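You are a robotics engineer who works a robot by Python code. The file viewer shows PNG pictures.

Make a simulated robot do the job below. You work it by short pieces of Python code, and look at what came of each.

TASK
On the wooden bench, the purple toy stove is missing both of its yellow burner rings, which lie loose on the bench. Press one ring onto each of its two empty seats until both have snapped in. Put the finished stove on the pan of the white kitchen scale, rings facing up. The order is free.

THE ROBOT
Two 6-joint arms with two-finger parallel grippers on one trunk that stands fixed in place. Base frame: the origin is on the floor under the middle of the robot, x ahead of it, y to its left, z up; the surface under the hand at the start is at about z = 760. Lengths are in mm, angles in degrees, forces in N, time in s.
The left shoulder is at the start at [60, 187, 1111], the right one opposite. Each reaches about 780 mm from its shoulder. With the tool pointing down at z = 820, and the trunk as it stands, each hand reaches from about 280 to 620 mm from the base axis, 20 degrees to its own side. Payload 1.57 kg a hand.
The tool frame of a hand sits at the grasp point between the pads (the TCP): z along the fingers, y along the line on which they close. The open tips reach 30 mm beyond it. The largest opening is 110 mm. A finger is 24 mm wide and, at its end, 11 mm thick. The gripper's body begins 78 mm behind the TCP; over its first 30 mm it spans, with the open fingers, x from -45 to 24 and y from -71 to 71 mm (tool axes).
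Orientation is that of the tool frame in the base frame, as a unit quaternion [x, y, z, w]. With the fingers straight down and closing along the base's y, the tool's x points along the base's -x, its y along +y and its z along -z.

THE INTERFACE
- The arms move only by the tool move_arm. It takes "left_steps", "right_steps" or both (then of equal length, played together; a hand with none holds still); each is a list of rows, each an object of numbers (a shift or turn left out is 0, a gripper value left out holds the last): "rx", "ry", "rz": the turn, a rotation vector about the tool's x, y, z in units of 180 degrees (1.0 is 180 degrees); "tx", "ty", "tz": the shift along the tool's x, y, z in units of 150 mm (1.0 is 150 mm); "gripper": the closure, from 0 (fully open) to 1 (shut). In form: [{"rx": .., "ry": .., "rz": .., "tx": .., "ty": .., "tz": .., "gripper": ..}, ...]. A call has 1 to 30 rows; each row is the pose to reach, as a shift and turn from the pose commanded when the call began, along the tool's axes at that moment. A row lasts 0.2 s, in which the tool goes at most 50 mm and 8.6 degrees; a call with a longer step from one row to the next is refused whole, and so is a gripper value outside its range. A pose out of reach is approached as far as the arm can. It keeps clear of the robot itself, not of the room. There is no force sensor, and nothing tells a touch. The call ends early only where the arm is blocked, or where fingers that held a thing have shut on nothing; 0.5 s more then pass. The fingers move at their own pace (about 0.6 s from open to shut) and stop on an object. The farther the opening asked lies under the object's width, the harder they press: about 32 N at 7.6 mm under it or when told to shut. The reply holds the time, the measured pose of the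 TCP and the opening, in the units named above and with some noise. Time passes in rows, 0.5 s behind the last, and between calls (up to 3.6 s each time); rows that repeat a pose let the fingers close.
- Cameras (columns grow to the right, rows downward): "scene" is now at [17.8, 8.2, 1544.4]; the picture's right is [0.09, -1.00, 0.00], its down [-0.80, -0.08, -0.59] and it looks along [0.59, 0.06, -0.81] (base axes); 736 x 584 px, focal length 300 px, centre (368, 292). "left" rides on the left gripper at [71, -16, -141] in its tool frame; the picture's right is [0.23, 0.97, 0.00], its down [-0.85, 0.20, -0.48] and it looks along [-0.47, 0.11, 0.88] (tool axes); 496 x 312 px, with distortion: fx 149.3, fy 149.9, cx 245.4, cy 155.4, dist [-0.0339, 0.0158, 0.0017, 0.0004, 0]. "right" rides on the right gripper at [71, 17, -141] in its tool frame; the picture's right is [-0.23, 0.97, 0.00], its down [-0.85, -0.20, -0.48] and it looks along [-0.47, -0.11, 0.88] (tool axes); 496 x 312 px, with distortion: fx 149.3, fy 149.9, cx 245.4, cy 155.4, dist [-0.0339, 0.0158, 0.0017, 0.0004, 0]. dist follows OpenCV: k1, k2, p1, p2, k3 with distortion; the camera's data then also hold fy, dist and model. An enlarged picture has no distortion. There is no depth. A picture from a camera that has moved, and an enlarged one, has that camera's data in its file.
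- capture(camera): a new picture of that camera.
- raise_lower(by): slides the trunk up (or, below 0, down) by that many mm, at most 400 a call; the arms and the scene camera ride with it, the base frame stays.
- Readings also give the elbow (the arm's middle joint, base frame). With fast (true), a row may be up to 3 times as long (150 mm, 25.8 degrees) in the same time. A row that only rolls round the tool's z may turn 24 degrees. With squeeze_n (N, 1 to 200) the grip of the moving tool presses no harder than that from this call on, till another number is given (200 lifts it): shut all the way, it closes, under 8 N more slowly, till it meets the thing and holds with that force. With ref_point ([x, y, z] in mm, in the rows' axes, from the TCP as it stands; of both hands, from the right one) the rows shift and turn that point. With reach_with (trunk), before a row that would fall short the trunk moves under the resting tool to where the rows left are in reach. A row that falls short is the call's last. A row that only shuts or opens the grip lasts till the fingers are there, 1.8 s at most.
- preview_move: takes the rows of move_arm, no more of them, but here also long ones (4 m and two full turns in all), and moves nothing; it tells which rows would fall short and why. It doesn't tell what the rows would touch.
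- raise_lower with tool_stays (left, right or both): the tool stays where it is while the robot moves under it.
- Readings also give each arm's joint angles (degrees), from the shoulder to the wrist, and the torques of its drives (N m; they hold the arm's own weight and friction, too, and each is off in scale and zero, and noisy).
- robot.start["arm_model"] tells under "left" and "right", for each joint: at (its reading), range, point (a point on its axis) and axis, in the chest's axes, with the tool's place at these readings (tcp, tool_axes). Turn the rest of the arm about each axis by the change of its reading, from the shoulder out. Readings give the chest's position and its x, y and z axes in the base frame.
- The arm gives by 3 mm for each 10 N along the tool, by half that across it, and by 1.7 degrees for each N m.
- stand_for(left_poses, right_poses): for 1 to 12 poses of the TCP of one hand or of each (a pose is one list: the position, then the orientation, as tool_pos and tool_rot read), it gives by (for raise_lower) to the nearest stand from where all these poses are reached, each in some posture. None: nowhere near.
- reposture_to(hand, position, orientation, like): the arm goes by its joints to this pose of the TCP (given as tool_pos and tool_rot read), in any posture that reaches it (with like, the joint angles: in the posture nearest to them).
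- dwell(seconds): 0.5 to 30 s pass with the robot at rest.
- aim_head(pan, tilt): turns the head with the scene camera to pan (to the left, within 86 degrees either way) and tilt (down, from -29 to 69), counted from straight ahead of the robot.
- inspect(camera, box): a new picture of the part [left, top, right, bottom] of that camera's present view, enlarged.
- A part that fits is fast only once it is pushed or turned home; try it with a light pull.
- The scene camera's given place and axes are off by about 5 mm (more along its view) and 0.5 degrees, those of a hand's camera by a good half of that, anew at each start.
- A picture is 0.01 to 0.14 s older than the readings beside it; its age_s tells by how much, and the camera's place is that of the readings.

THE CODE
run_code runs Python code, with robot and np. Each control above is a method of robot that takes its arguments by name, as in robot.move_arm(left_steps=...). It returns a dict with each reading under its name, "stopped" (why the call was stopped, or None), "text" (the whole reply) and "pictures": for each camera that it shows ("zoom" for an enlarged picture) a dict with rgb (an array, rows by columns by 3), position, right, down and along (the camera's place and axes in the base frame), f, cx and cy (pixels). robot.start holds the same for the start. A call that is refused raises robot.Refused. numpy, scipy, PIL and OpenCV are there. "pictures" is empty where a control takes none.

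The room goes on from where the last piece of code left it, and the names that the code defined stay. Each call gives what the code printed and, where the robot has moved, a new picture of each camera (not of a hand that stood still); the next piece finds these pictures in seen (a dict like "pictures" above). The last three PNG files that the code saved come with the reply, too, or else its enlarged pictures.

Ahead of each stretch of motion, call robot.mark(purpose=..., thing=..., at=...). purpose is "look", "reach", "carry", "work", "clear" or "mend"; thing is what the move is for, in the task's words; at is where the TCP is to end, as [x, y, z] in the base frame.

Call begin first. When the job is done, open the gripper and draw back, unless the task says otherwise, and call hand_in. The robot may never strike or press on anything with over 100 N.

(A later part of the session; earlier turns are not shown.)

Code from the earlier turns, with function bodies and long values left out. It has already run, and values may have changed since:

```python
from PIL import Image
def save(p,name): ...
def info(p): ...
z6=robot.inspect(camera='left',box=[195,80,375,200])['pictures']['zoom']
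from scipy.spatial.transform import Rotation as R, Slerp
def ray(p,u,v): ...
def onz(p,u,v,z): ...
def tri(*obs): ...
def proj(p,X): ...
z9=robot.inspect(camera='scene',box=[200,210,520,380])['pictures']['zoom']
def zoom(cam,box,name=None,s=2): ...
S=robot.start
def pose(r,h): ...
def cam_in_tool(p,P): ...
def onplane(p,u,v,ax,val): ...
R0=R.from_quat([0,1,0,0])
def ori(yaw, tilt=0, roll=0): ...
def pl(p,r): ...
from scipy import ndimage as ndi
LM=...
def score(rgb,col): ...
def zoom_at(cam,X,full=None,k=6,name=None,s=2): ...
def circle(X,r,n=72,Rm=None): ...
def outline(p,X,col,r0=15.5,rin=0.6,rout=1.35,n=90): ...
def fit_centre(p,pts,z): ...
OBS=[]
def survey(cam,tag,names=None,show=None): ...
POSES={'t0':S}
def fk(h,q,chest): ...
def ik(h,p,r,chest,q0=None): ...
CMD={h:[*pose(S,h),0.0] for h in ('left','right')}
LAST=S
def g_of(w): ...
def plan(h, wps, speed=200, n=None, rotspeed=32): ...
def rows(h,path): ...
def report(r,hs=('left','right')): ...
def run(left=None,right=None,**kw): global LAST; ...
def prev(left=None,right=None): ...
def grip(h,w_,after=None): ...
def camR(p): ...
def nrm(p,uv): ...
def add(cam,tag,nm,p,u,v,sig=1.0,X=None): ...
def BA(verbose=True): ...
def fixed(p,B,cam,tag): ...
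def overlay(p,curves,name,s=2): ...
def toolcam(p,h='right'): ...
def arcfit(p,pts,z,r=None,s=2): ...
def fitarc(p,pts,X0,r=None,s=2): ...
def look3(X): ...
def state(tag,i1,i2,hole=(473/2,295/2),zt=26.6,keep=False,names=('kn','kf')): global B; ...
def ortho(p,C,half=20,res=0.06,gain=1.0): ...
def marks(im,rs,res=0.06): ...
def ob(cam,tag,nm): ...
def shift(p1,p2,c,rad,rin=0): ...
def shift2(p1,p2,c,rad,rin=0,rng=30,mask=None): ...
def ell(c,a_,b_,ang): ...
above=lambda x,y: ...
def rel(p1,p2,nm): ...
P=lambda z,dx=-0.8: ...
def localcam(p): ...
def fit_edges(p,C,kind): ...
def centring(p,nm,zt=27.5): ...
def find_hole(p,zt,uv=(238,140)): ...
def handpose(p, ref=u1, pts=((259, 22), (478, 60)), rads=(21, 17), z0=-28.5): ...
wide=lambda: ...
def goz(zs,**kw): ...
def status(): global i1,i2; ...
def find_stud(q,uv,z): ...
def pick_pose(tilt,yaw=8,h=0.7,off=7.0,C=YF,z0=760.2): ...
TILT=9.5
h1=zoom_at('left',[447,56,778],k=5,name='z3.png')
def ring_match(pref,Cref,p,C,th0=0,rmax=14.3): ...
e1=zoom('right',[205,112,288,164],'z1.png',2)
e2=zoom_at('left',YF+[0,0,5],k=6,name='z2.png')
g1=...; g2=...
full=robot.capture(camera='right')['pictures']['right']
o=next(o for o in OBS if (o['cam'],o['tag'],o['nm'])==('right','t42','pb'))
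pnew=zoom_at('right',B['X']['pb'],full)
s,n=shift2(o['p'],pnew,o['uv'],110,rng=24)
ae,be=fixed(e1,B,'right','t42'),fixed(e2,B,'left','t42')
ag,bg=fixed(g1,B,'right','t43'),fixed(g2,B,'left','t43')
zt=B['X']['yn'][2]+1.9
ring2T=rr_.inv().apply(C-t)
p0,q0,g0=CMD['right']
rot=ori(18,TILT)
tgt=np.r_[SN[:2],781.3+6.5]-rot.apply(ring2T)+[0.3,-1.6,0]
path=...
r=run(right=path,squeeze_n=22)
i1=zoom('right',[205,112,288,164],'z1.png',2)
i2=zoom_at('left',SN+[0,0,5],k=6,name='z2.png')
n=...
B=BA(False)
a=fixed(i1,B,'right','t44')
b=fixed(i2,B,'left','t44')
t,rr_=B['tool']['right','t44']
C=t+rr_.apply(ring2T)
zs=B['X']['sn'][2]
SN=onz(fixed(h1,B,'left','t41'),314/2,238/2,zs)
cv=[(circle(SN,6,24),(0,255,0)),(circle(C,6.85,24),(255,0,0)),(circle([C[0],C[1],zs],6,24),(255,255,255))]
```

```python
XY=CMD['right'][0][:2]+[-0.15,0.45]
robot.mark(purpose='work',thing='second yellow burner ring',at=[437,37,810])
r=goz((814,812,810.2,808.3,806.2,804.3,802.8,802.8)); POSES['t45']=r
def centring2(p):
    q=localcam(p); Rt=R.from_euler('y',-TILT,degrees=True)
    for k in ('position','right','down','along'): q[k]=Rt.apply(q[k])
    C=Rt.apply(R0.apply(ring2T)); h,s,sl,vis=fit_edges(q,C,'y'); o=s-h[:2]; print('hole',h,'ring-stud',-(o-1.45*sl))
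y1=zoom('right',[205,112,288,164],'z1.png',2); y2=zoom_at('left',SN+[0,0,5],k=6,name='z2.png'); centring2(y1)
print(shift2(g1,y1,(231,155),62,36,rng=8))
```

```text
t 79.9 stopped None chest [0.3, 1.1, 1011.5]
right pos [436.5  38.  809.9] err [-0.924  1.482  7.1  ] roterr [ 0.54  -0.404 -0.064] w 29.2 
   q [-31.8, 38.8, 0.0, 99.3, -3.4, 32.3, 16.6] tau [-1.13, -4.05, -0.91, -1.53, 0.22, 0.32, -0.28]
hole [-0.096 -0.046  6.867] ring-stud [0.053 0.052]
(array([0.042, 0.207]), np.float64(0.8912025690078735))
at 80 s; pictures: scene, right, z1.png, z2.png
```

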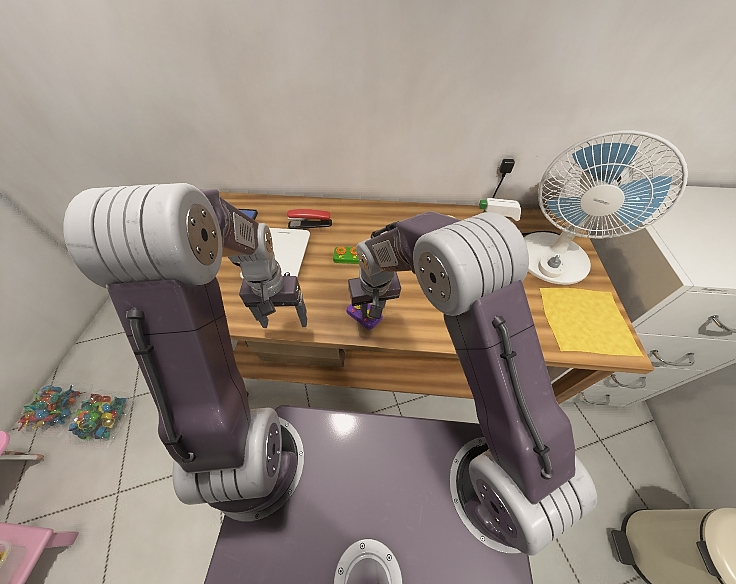

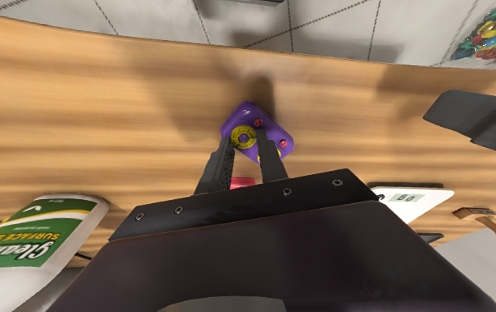

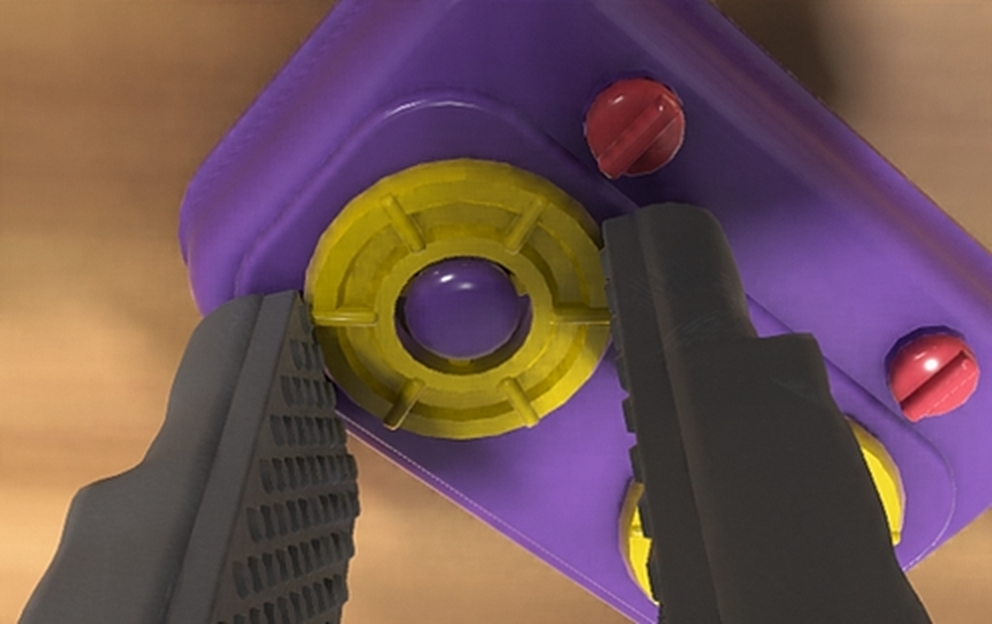

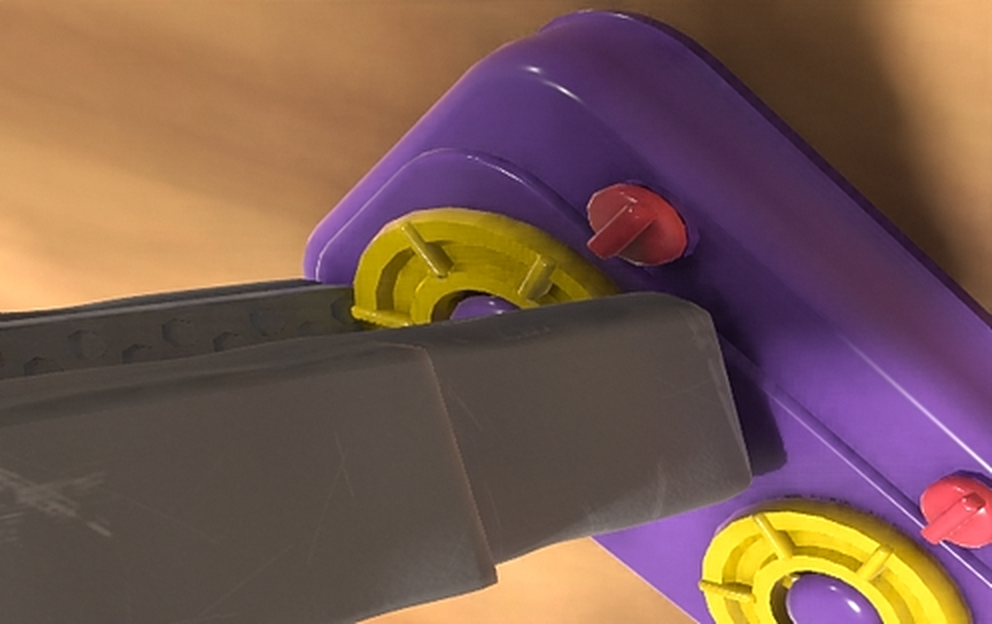

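```python
r=goz((805.5,808,810,811.8))
i1=zoom('right',[205,112,288,164],'z1.png',2); i2=zoom_at('left',SN+[0,0,5],k=6,name='z2.png'); centring2(i1)
print('ring',shift2(y1,i1,(231,155),62,36,rng=8),'knobs',shift2(y1,i1,(317,63),24),shift2(y1,i1,(466,187),22))
print('stove in left cam',shift2(y2,i2,(319,112),28))
sc=zoom('scene',[225,215,325,295],'z3.png',2)
```

```text
t 81.0 stopped None chest [2.2, 0.3, 1010.8]
right pos [436.3  37.9 812.5] err [-1.124  1.382  0.7  ] roterr [ 0.374 -0.084 -0.069] w 29.2 
   q [-31.9, 38.2, 0.0, 99.4, -3.5, 33.0, 16.7] tau [-0.92, -10.41, -1.02, -5.15, 0.01, 0.05, -0.27]
hole [-0.1   -0.035  6.871] ring-stud [0.073 0.044]
ring (array([ 0.032, -0.02 ]), np.float64(0.9879173636436462)) knobs (array([-0.115, -0.887]), np.float64(0.925902783870697)) (array([-0.581, -1.539]), np.float64(0.979956328868866))
stove in left cam (array([-12.332,  -6.6  ]), np.float64(0.8808504939079285))
at 81 s; pictures: scene, z1.png, z2.png, z3.png
```

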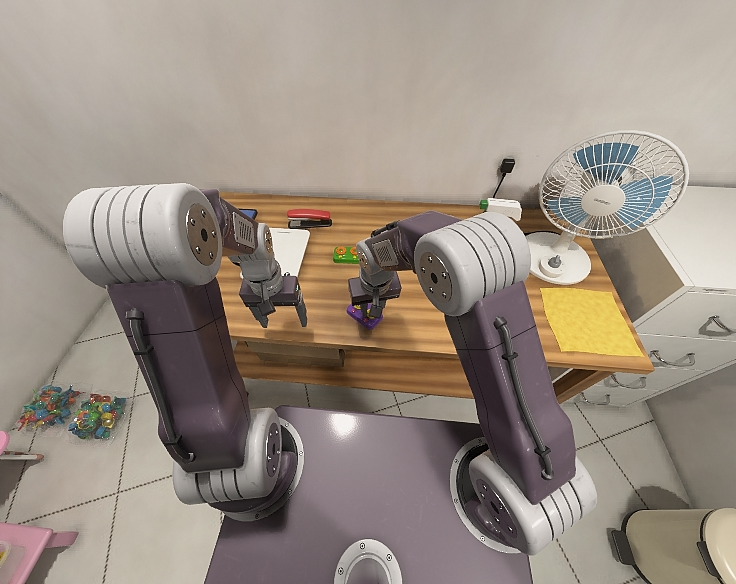

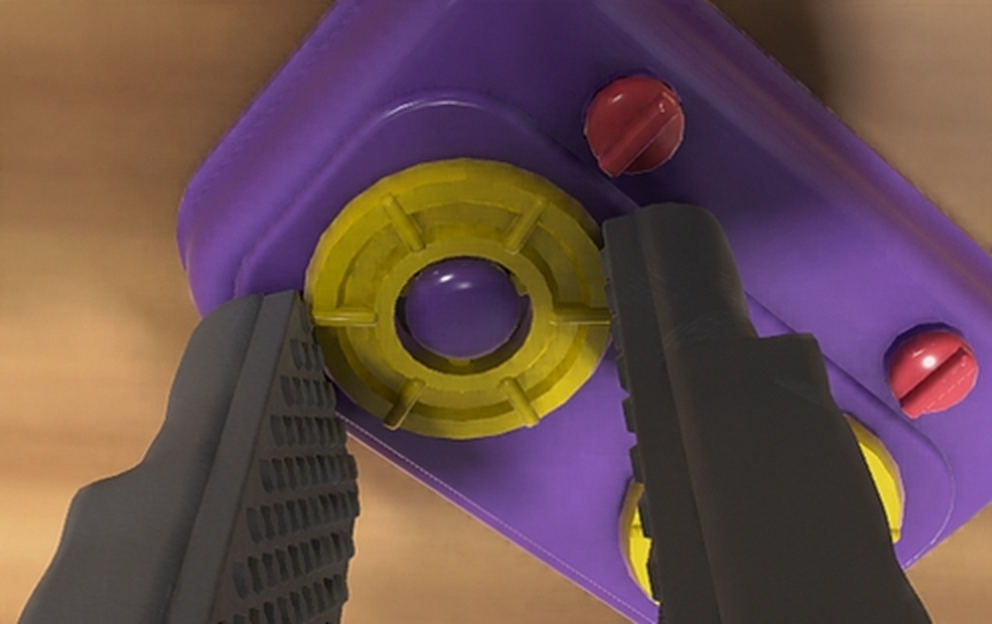

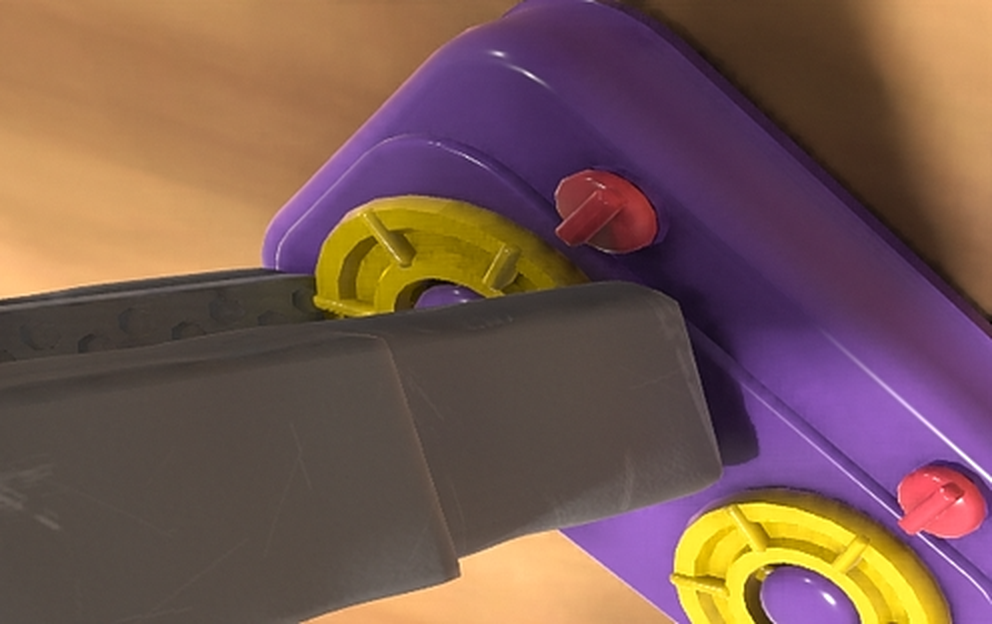

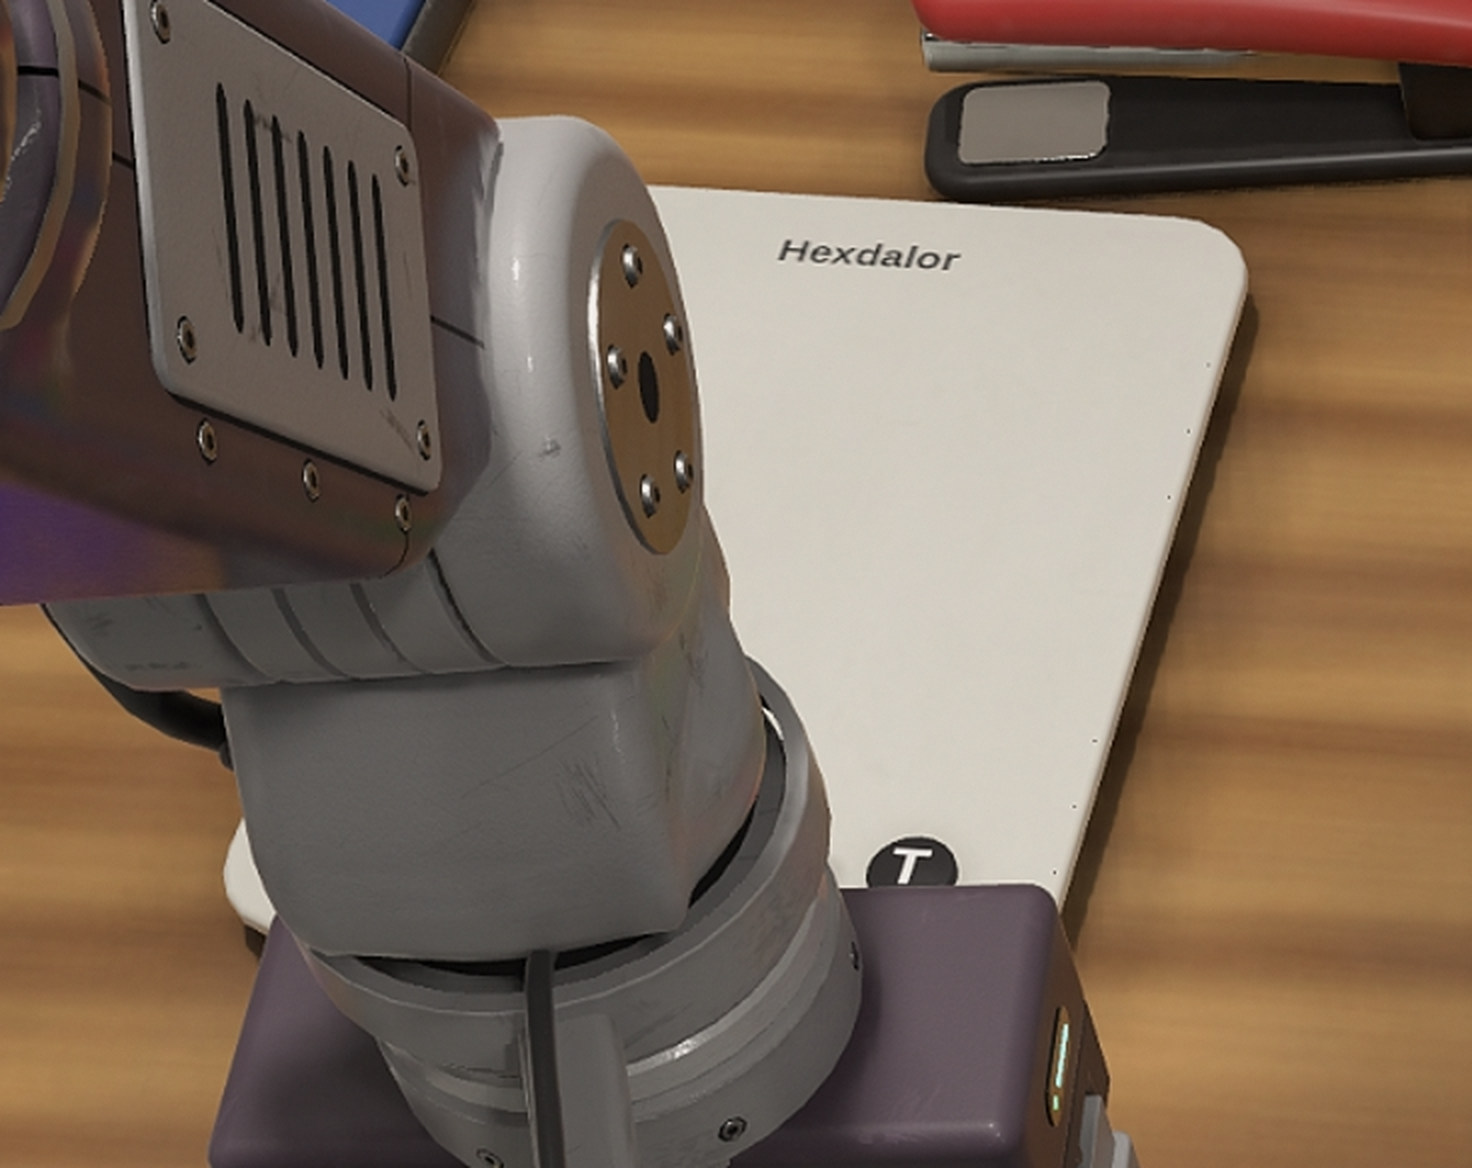

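```python
L6=fixed(z6,B,'left','t0'); S9=fixed(z9,B,'scene','t0'); RF=fixed(S['pictures']['right'],B,'right','t0'); LF2=fixed(POSES['t2']['pictures']['left'],B,'left','t2') if 'left' in POSES['t2']['pictures'] else None
un=lambda u,v:((992-u)/2,(624-v)/2)
print('T',tri((L6,*un(809,349)),(S9,433/2,583/2),(RF,391,105)))
if LF2 is not None: print('T',tri((L6,*un(809,349)),(S9,433/2,583/2),(RF,391,105),(LF2,133,63)))
for l,s in [((671,301),(316,562)),((770,321),(402,567)),((762,360),(395,596)),((662,339),(308,591)),((669,208),(318,493))]: print(tri((L6,*un(*l)),(S9,s[0]/2,s[1]/2)))
for nm,(u_,v_) in dict(left=(616,195),right=(877,245),far=(780,76),near=(715,370)).items(): print(nm,onz(L6,*un(u_,v_),776))
zz=zoom('right',[365,178,460,238],'z1.png')
for tilt in (20,22,24,26):
    rr=ori(16,tilt); a_=np.radians(tilt); p=np.array([645,348,776+3+8*np.sin(a_)])-rr.apply([4,0,30]); print(tilt,p,ik('left',p,rr,LAST['chest position']),ik('left',p+[0,0,30],rr,LAST['chest position']))
    rr=ori(54,tilt); p=np.array([445,58,763+8*np.sin(a_)])-rr.apply([4,0,30]); print('   ',p,ik('left',p,rr,LAST['chest position']),'wrist',p-rr.apply([0,0,243]),'cam',p+rr.apply([71,-16,-141]))
```

```text
T (array([547.9, 294.9, 778.8]), [0.61, 0.86, 1.19])
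(array([558.7, 380.2, 779.7]), [0.09, 0.09])
(array([561. , 320.3, 777.4]), [0.37, 0.37])
(array([537.6, 320. , 775. ]), [0.71, 0.71])
(array([535.2, 379.5, 777.5]), [0.01, 0.01])
(array([621.2, 397.7, 778. ]), [0.05, 0.05])
left [623.932 433.766 776.   ]
right [626.118 265.323 776.   ]
far [744.433 348.764 776.   ]
near [524.601 345.42  776.   ]
20 [638.75  346.208 811.295] (array([15.3, 64.4,  0. , 48.3, -0.3, 47.4,  0.9]), 0.0) (array([15.3, 62. , -0. , 46.4, -0.3, 51.7,  0.8]), 0.0)
    [441.178  52.74  795.295] (array([-31.2,  40.8,   0. , 102.7, -32.4,  39.4, 111. ]), 0.0) wrist [ 392.327  -14.498 1023.64 ] cam [386.561 -49.656 903.508]
22 [637.762 345.925 811.311] (array([15.3, 61.8, -0. , 54.4, -0.4, 41.9,  0.9]), 0.0) (array([15.3, 59.2,  0. , 52.9, -0.3, 46.1,  0.9]), 0.0)
    [440.574  51.909 795.311] (array([-32.5,  41.2,  -0. , 103. , -35.3,  40.1, 114.7]), 0.0) wrist [ 387.069  -21.736 1020.616] cam [383.778 -53.486 899.447]
24 [636.783 345.644 811.287] (array([15.3, 59.7, -0. , 59.6, -0.5, 36.8,  1. ]), 0.0) (array([15.3, 56.9,  0. , 58.4, -0.4, 40.8,  1. ]), 0.0)
    [439.976  51.085 795.287] (array([-33.8,  41.6,  -0. , 103.1, -38.1,  41. , 118.3]), 0.0) wrist [ 381.881  -28.876 1017.279] cam [381.086 -57.191 895.219]
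26 [635.814 345.366 811.224] (array([15.3, 58. , -0. , 64.2, -0.6, 31.9,  1.1]), 0.0) (array([15.3, 55. , -0. , 63.2, -0.5, 35.9,  1.1]), 0.0)
    [439.383  50.269 795.224] (array([-35.1,  42.1,   0. , 103.2, -40.8,  42. , 121.7]), 0.0) wrist [ 376.77   -35.911 1013.631] cam [378.487 -60.768 890.83 ]
at 81 s; pictures: z1.png
```

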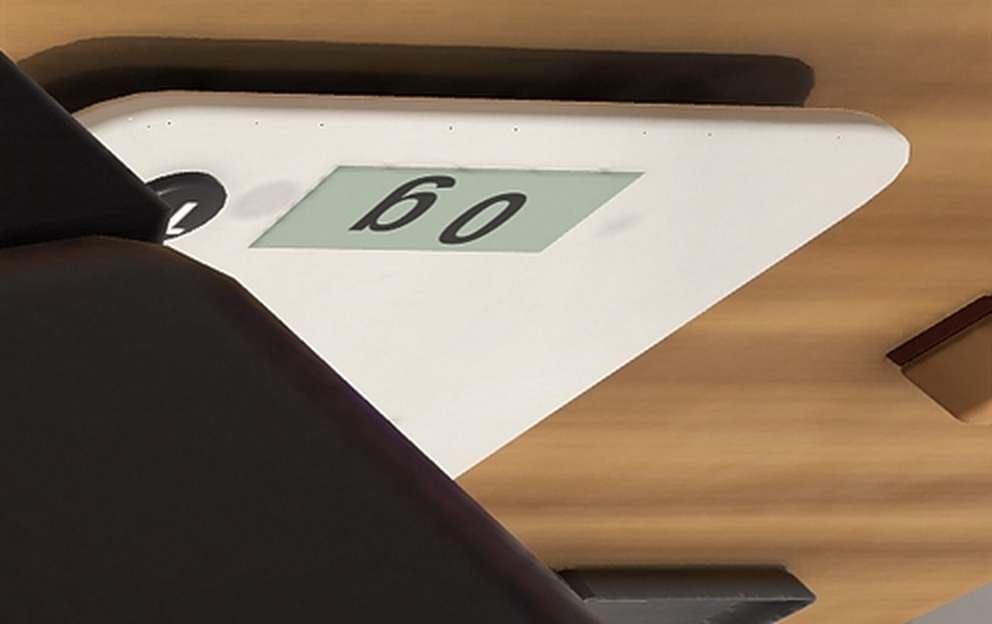

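```python
POSES['t46']=LAST
t,rr_=pose(LAST,'right'); mt,mr=B['mount']['right']; M=(rr_*mr).as_matrix(); ZZ=dict(zz); ZZ.update(position=t+rr_.apply(mt),right=M[:,0],down=M[:,1],along=M[:,2])
for l,s,z_ in [((671,301),(316,562),(543,253)),((770,321),(402,567),(248,247)),((762,360),(395,596),(335,165)),((662,339),(308,591),(645,172))]: print(tri((L6,*un(*l)),(S9,s[0]/2,s[1]/2),(ZZ,z_[0]/2,z_[1]/2)))
p0,q0,g0=CMD['right']
robot.mark(purpose='clear',thing='second yellow burner ring',at=[430,-225,900])
path=grip('right',37,[(np.r_[XY,810],q0,g0),(np.r_[XY,808.9],q0,g0)])
keep=CMD['right']; CMD['right']=list(path[-1])
ret=plan('right',[(np.r_[XY,835],None,37),([433,-70,880],ori(8,4),70),([430,-225,900],ori(0),110)],speed=200)
CMD['right']=keep
LT=20
def stove_pose(C,yaw,zsurf,h=2.5,off=6):
    rr=ori(yaw,LT); return np.array([C[0],C[1],zsurf+h+(12-off)*np.sin(np.radians(LT))])-rr.apply([off,0,30]),rr
u_=np.array([np.cos(np.radians(54.1)),np.sin(np.radians(54.1))]); w_=np.array([-u_[1],u_[0]])
SC=np.array([436.0,37.2])+22*u_+5*w_; gp,gr=stove_pose(SC,54.1,760.3); print(SC,gp)
app=plan('left',[([410,135,862],ori(33,11),None),(gp+[0,0,42],gr,None)],speed=180)
wait=[tuple(CMD['left'])]*8
prev(left=wait+app,right=path+ret)
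r=run(left=wait+app,right=path+ret,squeeze_n=20); POSES['t47']=r
A4=zoom_at('left',np.r_[SC,778],k=3.5,name='z1.png'); A5=zoom_at('scene',np.r_[SC,778],k=9,name='z2.png',s=1); A6=zoom_at('right',np.r_[SC,778],k=5,name='z3.png')
```

```text
(array([558.8, 380.1, 779.9]), [0.08, 0.27, 0.35])
(array([559.7, 320. , 779.5]), [0.46, 0.78, 0.44])
(array([535.7, 319.4, 778.9]), [0.99, 1.29, 0.51])
(array([534.6, 378.9, 779.6]), [0.3, 0.61, 0.59])
[444.85   57.953] [442.14   54.208 795.095]
every row is in reach
t 86.2 stopped None chest [1.7, -0.4, 1010.8]
left pos [440.7  54.1 837.2] err [-1.44  -0.108  0.105] roterr [ 0.287  0.228 -0.023] w 84.3 
   q [-31.2, 35.0, 0.0, 101.8, -28.7, 45.5, 106.0] tau [0.01, -11.7, -0.69, -3.72, -0.41, 0.1, 0.0]
right pos [ 430.  -223.3  897.2] err [ 0.   1.7 -2.8] roterr [ 0.573 -0.229  0.344] w 110.2 
   q [6.0, 23.7, 0.0, 101.5, 0.7, 54.5, -6.6] tau [-0.49, -8.3, -0.98, -4.77, 0.15, 0.12, -0.31]
at 86 s; pictures: scene, right, left, z1.png, z2.png, z3.png
```

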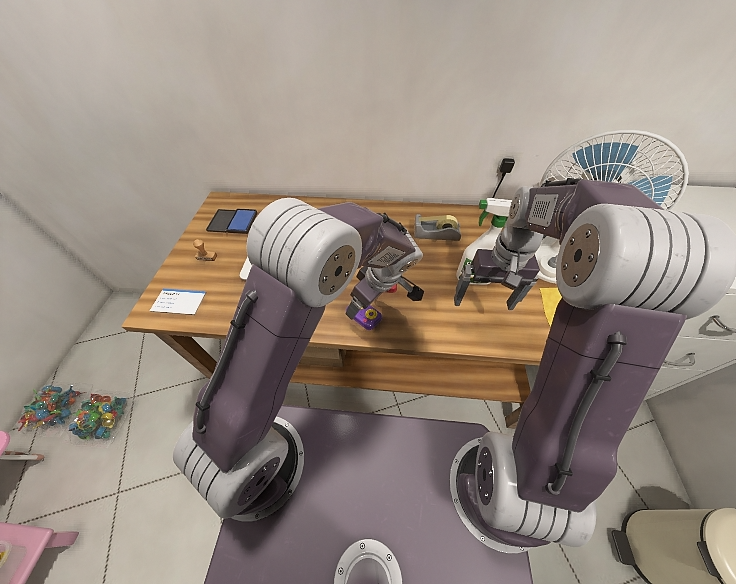

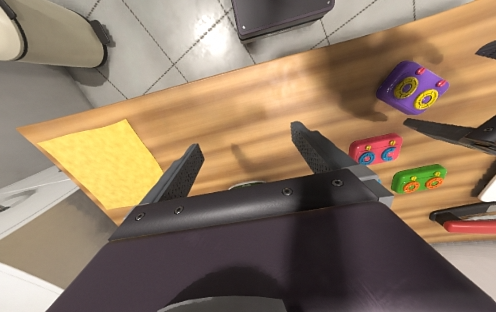

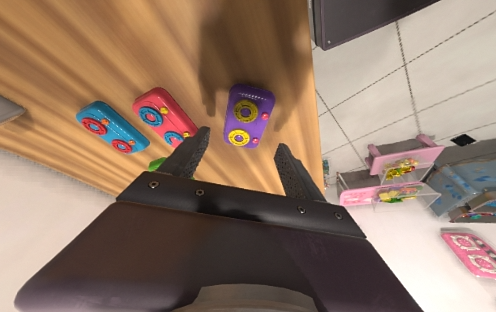

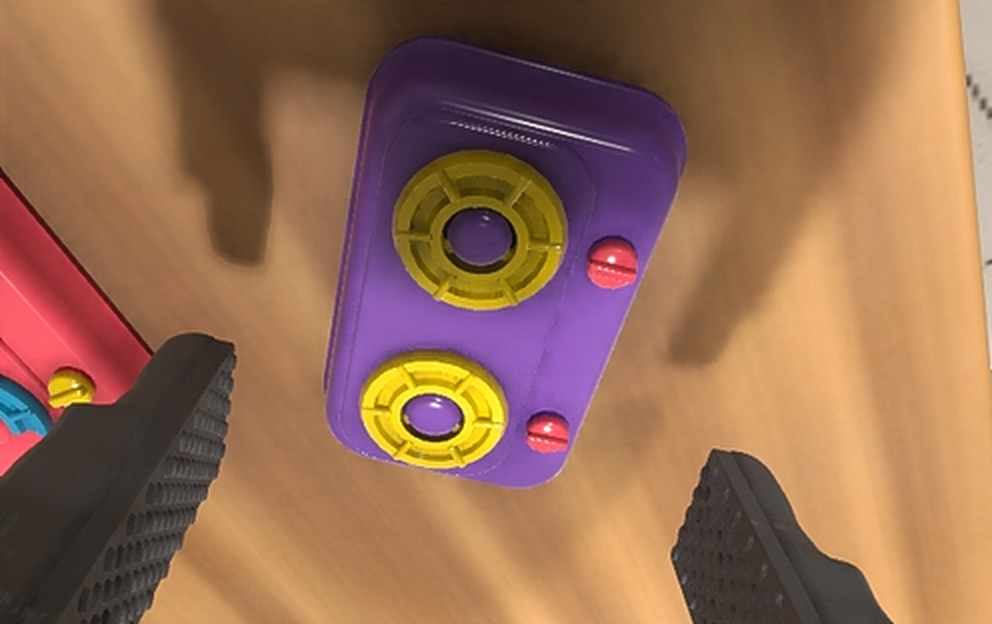

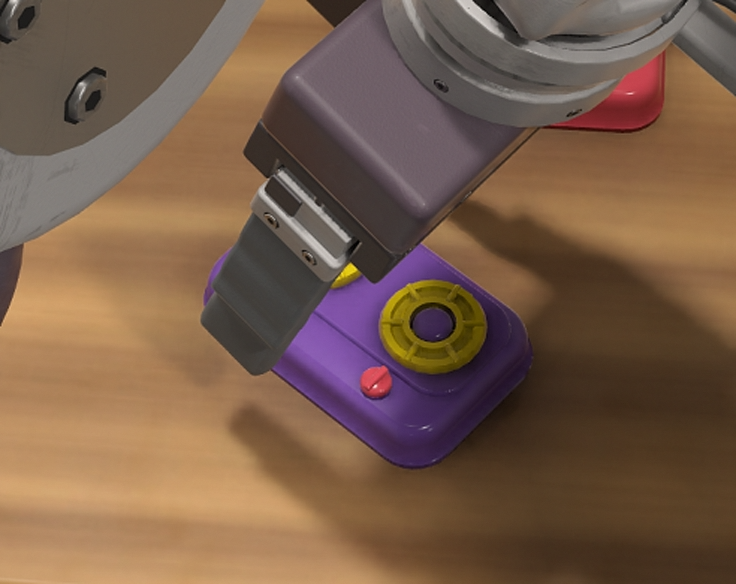

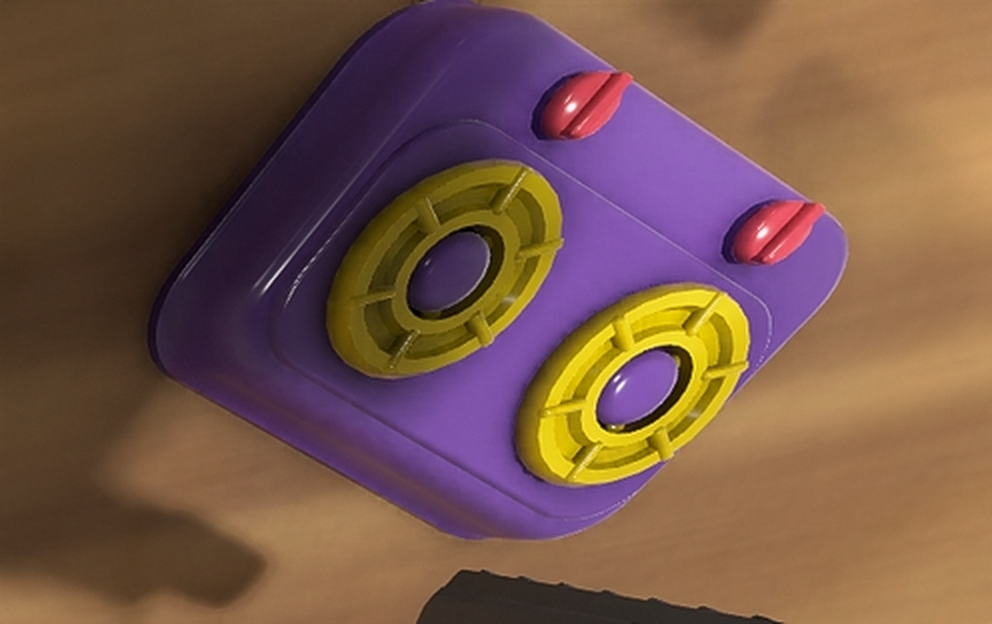

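```python
def nowcam(p,h):
    t,rr_=pose(LAST,h); mt,mr=B['mount'][h]; M=(rr_*mr).as_matrix(); q=dict(p); q.update(position=t+rr_.apply(mt),right=M[:,0],down=M[:,1],along=M[:,2]); return q
a=nowcam(A4,'left'); b=nowcam(A6,'right')
c1=onz(a,479/2,241/2,781.3); c2=onz(a,432/2,417/2,781.3); print(c1,c2,np.linalg.norm(c2-c1),tri((a,479/2,241/2),(b,455/2,272/2)),tri((a,432/2,417/2),(b,644/2,388/2)))
u_=(c2-c1)[:2]/np.linalg.norm(c2-c1); w_=np.array([-u_[1],u_[0]]); yaw=np.degrees(np.arctan2(u_[1],u_[0])); SC=(c1+c2)[:2]/2+5*w_
gp,gr=stove_pose(SC,yaw,760.3); print(SC,yaw,gp)
assert np.linalg.norm(gp[:2]-CMD['left'][0][:2])<5 and abs(yaw-54)<3
robot.mark(purpose='reach',thing='finished purple toy stove',at=[float(round(v)) for v in gp])
gp=gp+[1,0.1,-0.3]
r=run(left=grip('left',48,plan('left',[(gp,gr,None)],speed=90)),squeeze_n=20); POSES['t48']=r
A7=zoom('left',[185,100,310,178],'z1.png'); A8=zoom_at('right',np.r_[SC,778],k=4,name='z2.png')
```

```text
[435.354  38.031 781.3  ] [461.307  73.31  781.3  ] 43.797239569363406 (array([434.7,  37.9, 781.3]), [0.62, 0.62]) (array([459.7,  71.5, 783.2]), [0.63, 0.63])
[444.303  58.633] 53.66001069387933 [441.563  54.91  795.095]
t 89.0 stopped None chest [1.8, -0.5, 1010.8]
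left pos [441.5  52.9 796.4] err [-1.063 -2.11   1.605] roterr [ 0.291  0.146 -0.114] w 58.0 
   q [-31.3, 40.5, 0.0, 103.1, -32.8, 39.3, 110.9] tau [0.38, -12.27, -0.72, -3.28, -0.22, 0.23, -0.03]
at 89 s; pictures: scene, left, z1.png, z2.png
```

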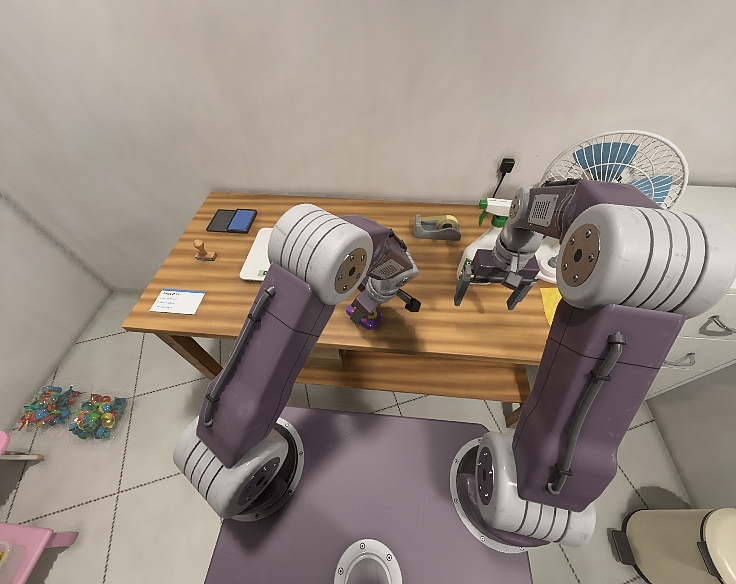

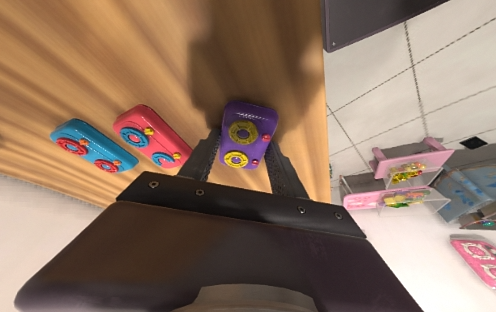

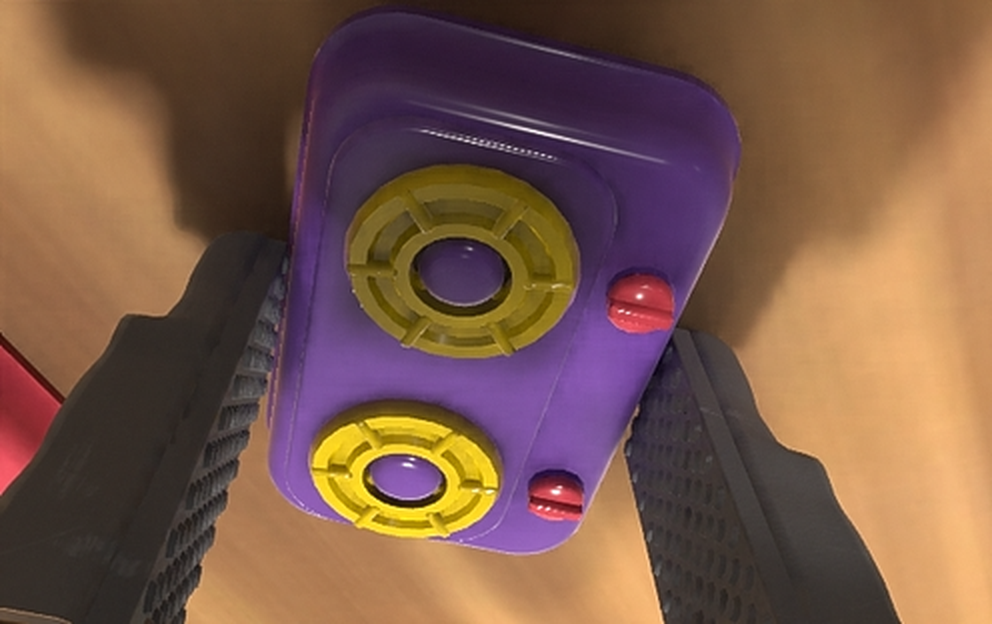

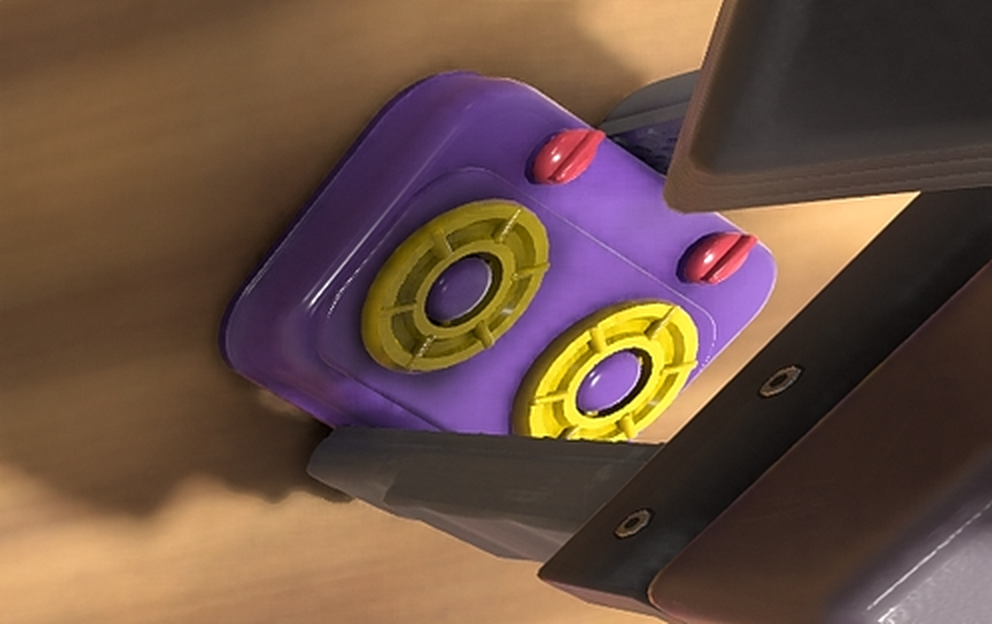

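```python
p0,q0,g0=CMD['left']
tp,tr=stove_pose([647,349],12,779.3); tp[2]=p0[2]+19.0; print(tp)
robot.mark(purpose='carry',thing='finished purple toy stove',at=[float(round(v)) for v in tp])
path=plan('left',[(p0+[2,5,32],None,None),([520,200,858],ori(33,LT),None),(tp+[-10,-12,34],tr,None),(tp+[0,0,6],None,None)],speed=160)
pv=robot.preview_move(left_steps=rows('left',path))['text']; print(pv)
assert 'every row' in pv
r=run(left=path); POSES['t49']=r
A9=zoom('left',[185,100,310,178],'z1.png'); A10=zoom_at('scene',[630,349,780],k=6,name='z2.png',s=1)
print(shift2(A7,A9,(231,132),52,26,rng=10),shift2(A7,A9,(203,236),36,20,rng=10))
```

```text
[642.479 348.039 813.795]
every row is in reach
t 93.0 stopped None chest [1.9, 0.2, 1011.2]
left pos [643.6 347.8 820.8] err [ 1.121 -0.239  1.005] roterr [-0.126 -0.056 -0.012] w 58.0 
   q [16.0, 64.0, 0.0, 46.2, 2.0, 49.8, -5.2] tau [-0.16, -16.19, -0.53, -5.06, 0.0, -0.57, 0.05]
(array([-0.058, -0.266]), np.float64(0.8470181226730347)) (array([ 0.078, -0.24 ]), np.float64(0.852698028087616))
at 93 s; pictures: scene, left, z1.png, z2.png
```

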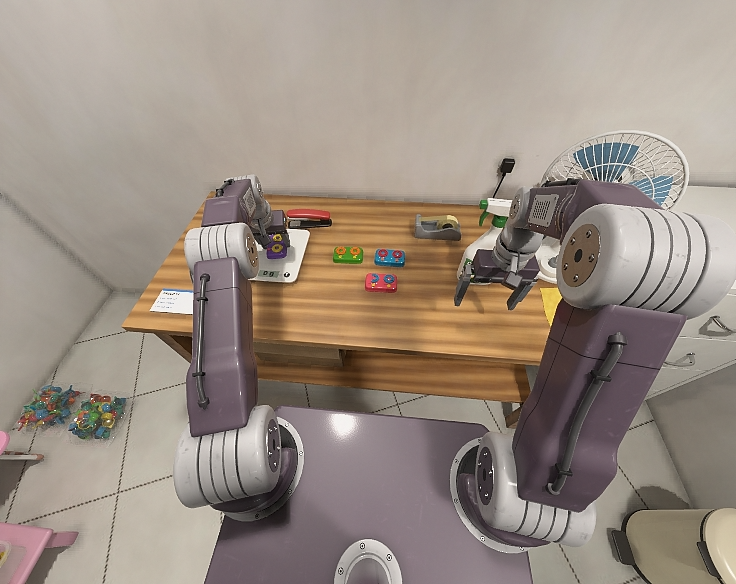

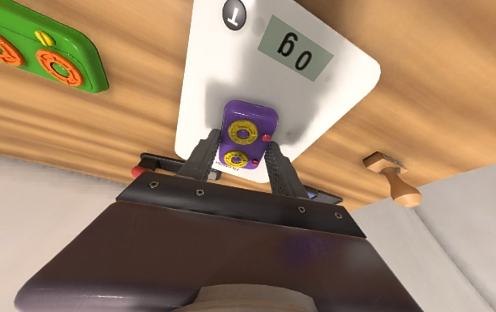

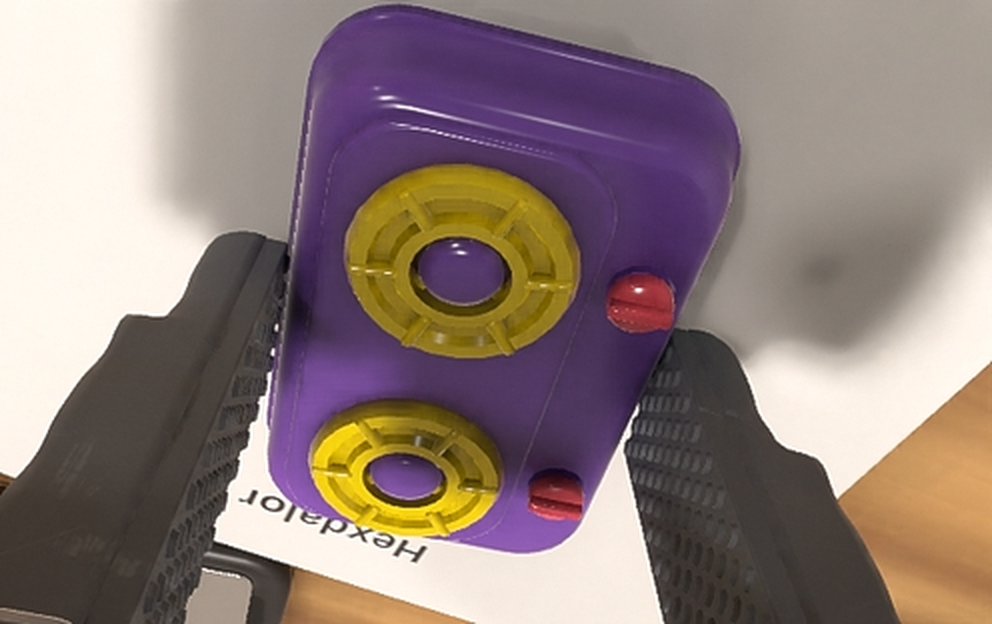

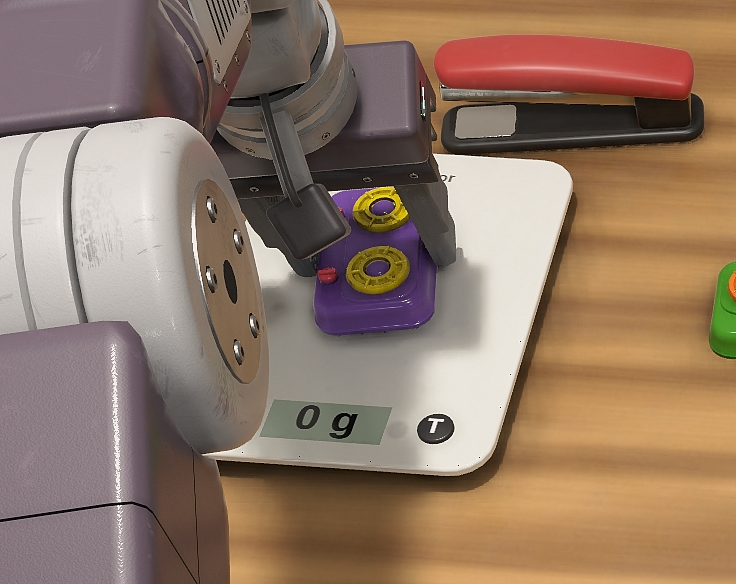

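```python
LF=nowcam(robot.capture(camera='left')['pictures']['left'],'left'); zz_=[]
for l,z_,f_ in [((671,301),(543,253),(313,81)),((770,321),(248,247),(258,47)),((762,360),(335,165),(272,15)),((662,339),(645,172),(333,54))]:
    x=tri((L6,*un(*l)),(ZZ,z_[0]/2,z_[1]/2),(LF,*f_)); print(x); zz_.append(x[0][2])
r=run(left=plan('left',[(tp+[0,0,-0.3],None,None)],n=4))
A10=zoom_at('scene',[630,349,780],k=6,name='z2.png',s=1)
```

```text
(array([559.4, 379.3, 779.6]), [0.97, 0.8, 1.63])
(array([559.3, 320. , 779.8]), [0.59, 0.14, 0.58])
(array([536.6, 320.1, 778.6]), [0.91, 0.55, 1.3])
(array([535.5, 378.6, 779.1]), [1.05, 0.91, 1.71])
t 94.1 stopped None chest [1.9, 0.2, 1011.2]
left pos [640.  347.4 813.3] err [-2.479 -0.639 -0.195] roterr [-0.12   0.078 -0.134] w 58.0 
   q [16.0, 64.5, 0.0, 46.8, 2.0, 48.7, -5.2] tau [-0.33, -16.16, -0.51, -5.39, 0.0, -0.52, 0.07]
at 94 s; pictures: scene, left, z2.png
```

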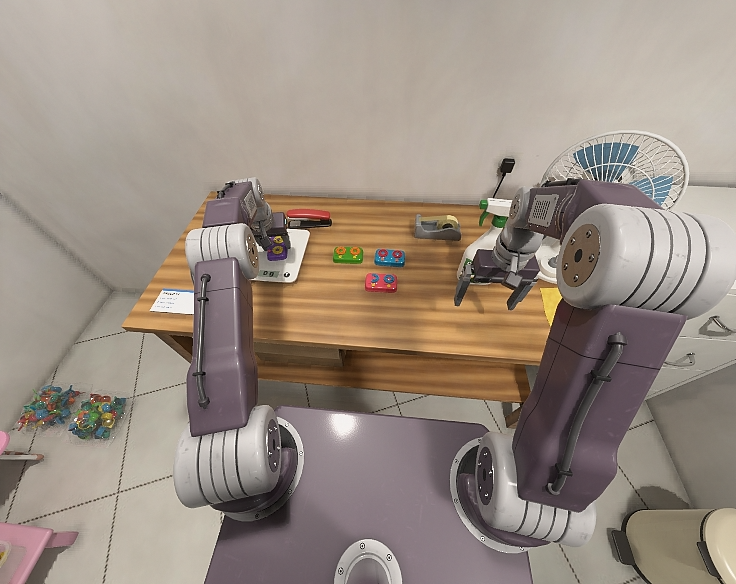

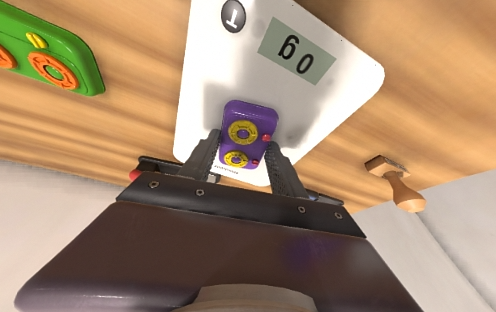

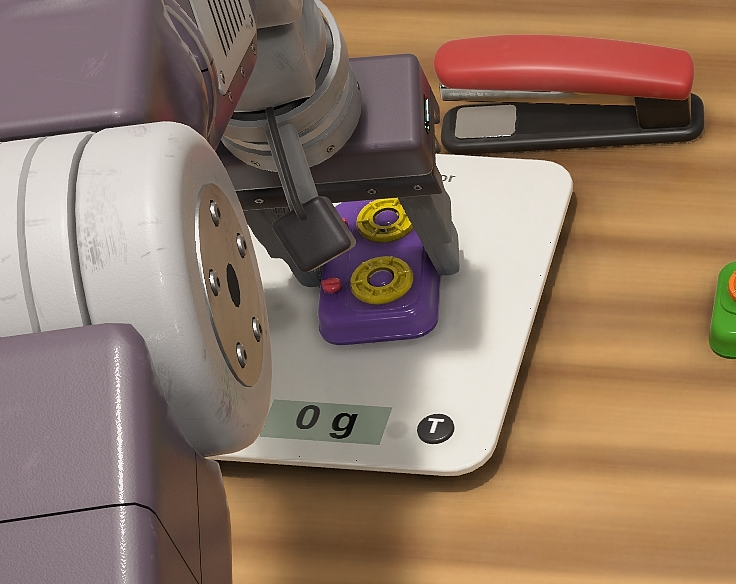

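```python
r=run(left=plan('left',[(tp+[0,0,-2.1],None,None)],n=2))
A10=zoom_at('scene',[630,349,780],k=6,name='z2.png',s=1); A11=zoom('left',[185,80,310,158],'z1.png')
```

```text
t 95.3 stopped None chest [1.6, -0.0, 1011.2]
left pos [641.2 348.  813. ] err [-1.279 -0.039  1.305] roterr [ 0.024 -0.02  -0.228] w 58.0 
   q [16.0, 64.4, 0.0, 47.4, 2.0, 48.1, -5.3] tau [0.75, -14.99, -0.91, -4.22, 0.08, -0.12, 0.0]
at 95 s; pictures: scene, z2.png, z1.png
```

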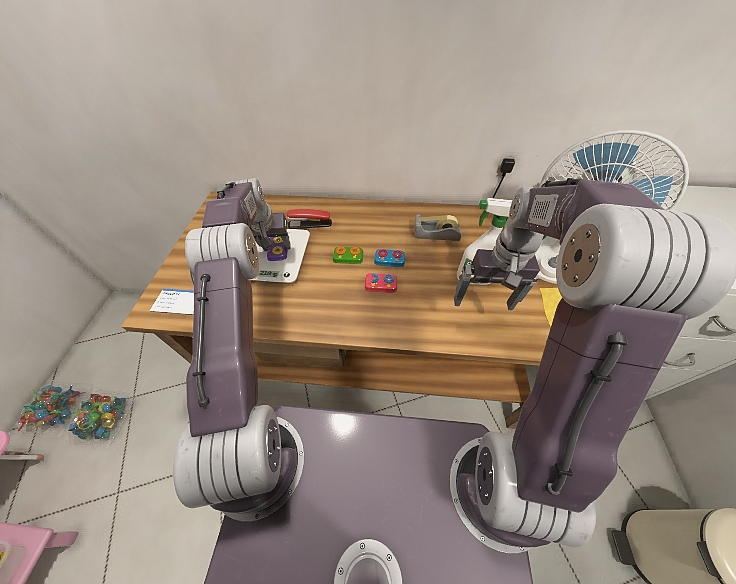

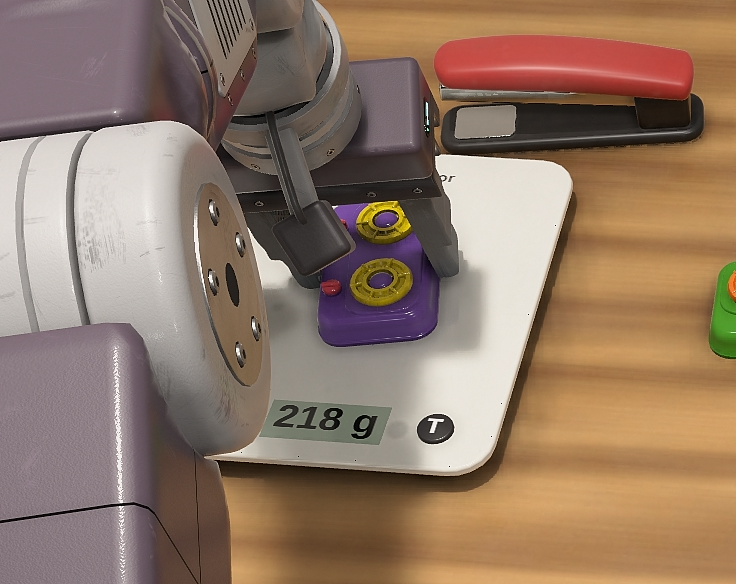

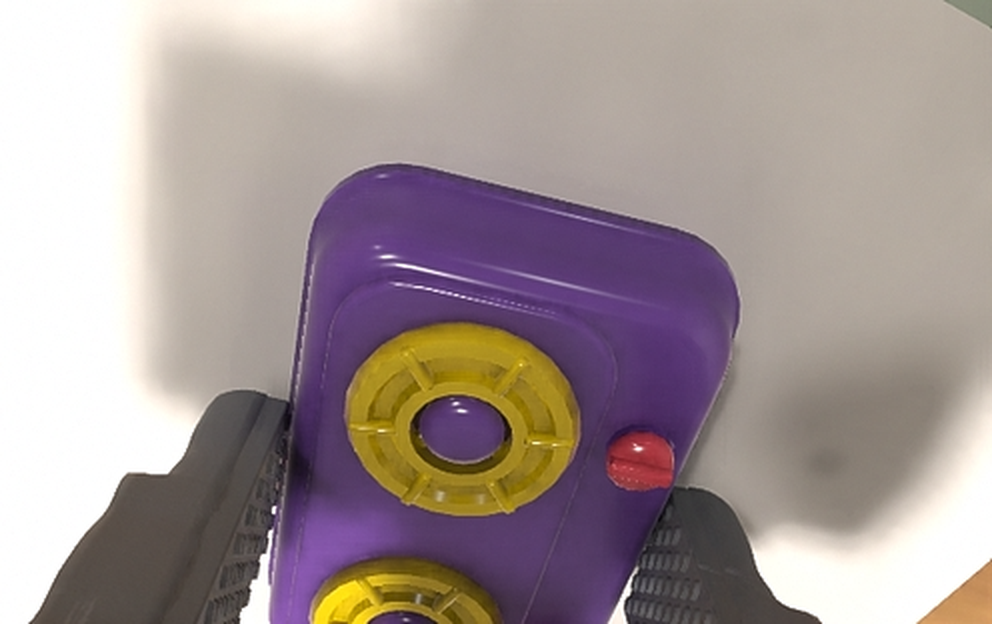

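```python
p0,q0,g0=CMD['left']
robot.mark(purpose='clear',thing='finished purple toy stove',at=[490,370,925])
op=grip('left',88); keep=CMD['left']; CMD['left']=list(op[-1])
ret=plan('left',[(p0+[-12,-2.5,38],None,92),([490,370,925],ori(12,12),110)],speed=190); CMD['left']=keep
prev(left=op+ret)
r=run(left=op+ret,squeeze_n=200)
Z1=zoom_at('left',[645,349,795],k=6,name='z1.png'); Z2=zoom_at('scene',[630,349,780],k=6,name='z2.png',s=1)
a=nowcam(Z1,'left'); m=ndi.binary_fill_holes(ndi.binary_closing(score(a['rgb'],'yellow')>0,iterations=2)); lab,nl=ndi.label(m); tiles=[]
for i in range(1,nl+1):
    if (lab==i).sum()>2000:
        cy,cx=ndi.center_of_mass(lab==i); C=onz(a,cx,cy,797)+[0,0,1.9]; h,s,sl,vis=fit_edges(a,C,'y'); o=s-h[:2]; print(C,h,'depth',o@sl/(sl@sl),'cross',(sl[0]*o[1]-sl[1]*o[0])/np.linalg.norm(sl),sl); tiles.append(vis)
if tiles: Image.fromarray(np.hstack(tiles)).save('z3.png')
```

```text
every row is in reach
t 97.9 stopped None chest [1.1, 0.7, 1010.2]
left pos [487.5 368.3 924.7] err [-2.5 -1.7 -0.3] roterr [-0.183 -0.14  -0.245] w 110.0 
   q [24.5, 30.2, 0.0, 85.4, 3.6, 52.5, -14.7] tau [-0.19, -10.85, -0.2, -5.34, -0.03, -0.24, 0.1]
[624.372 338.186 798.9  ] [0.235 0.316 6.719] depth 0.6007758057768312 cross -0.07992851232742583 [-0.948 -0.024]
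[667.505 347.462 798.9  ] [0.05  0.216 6.709] depth 0.3734297398235055 cross -0.006662678472879103 [-1.122 -0.062]
at 98 s; pictures: scene, left, z1.png, z2.png, z3.png
```

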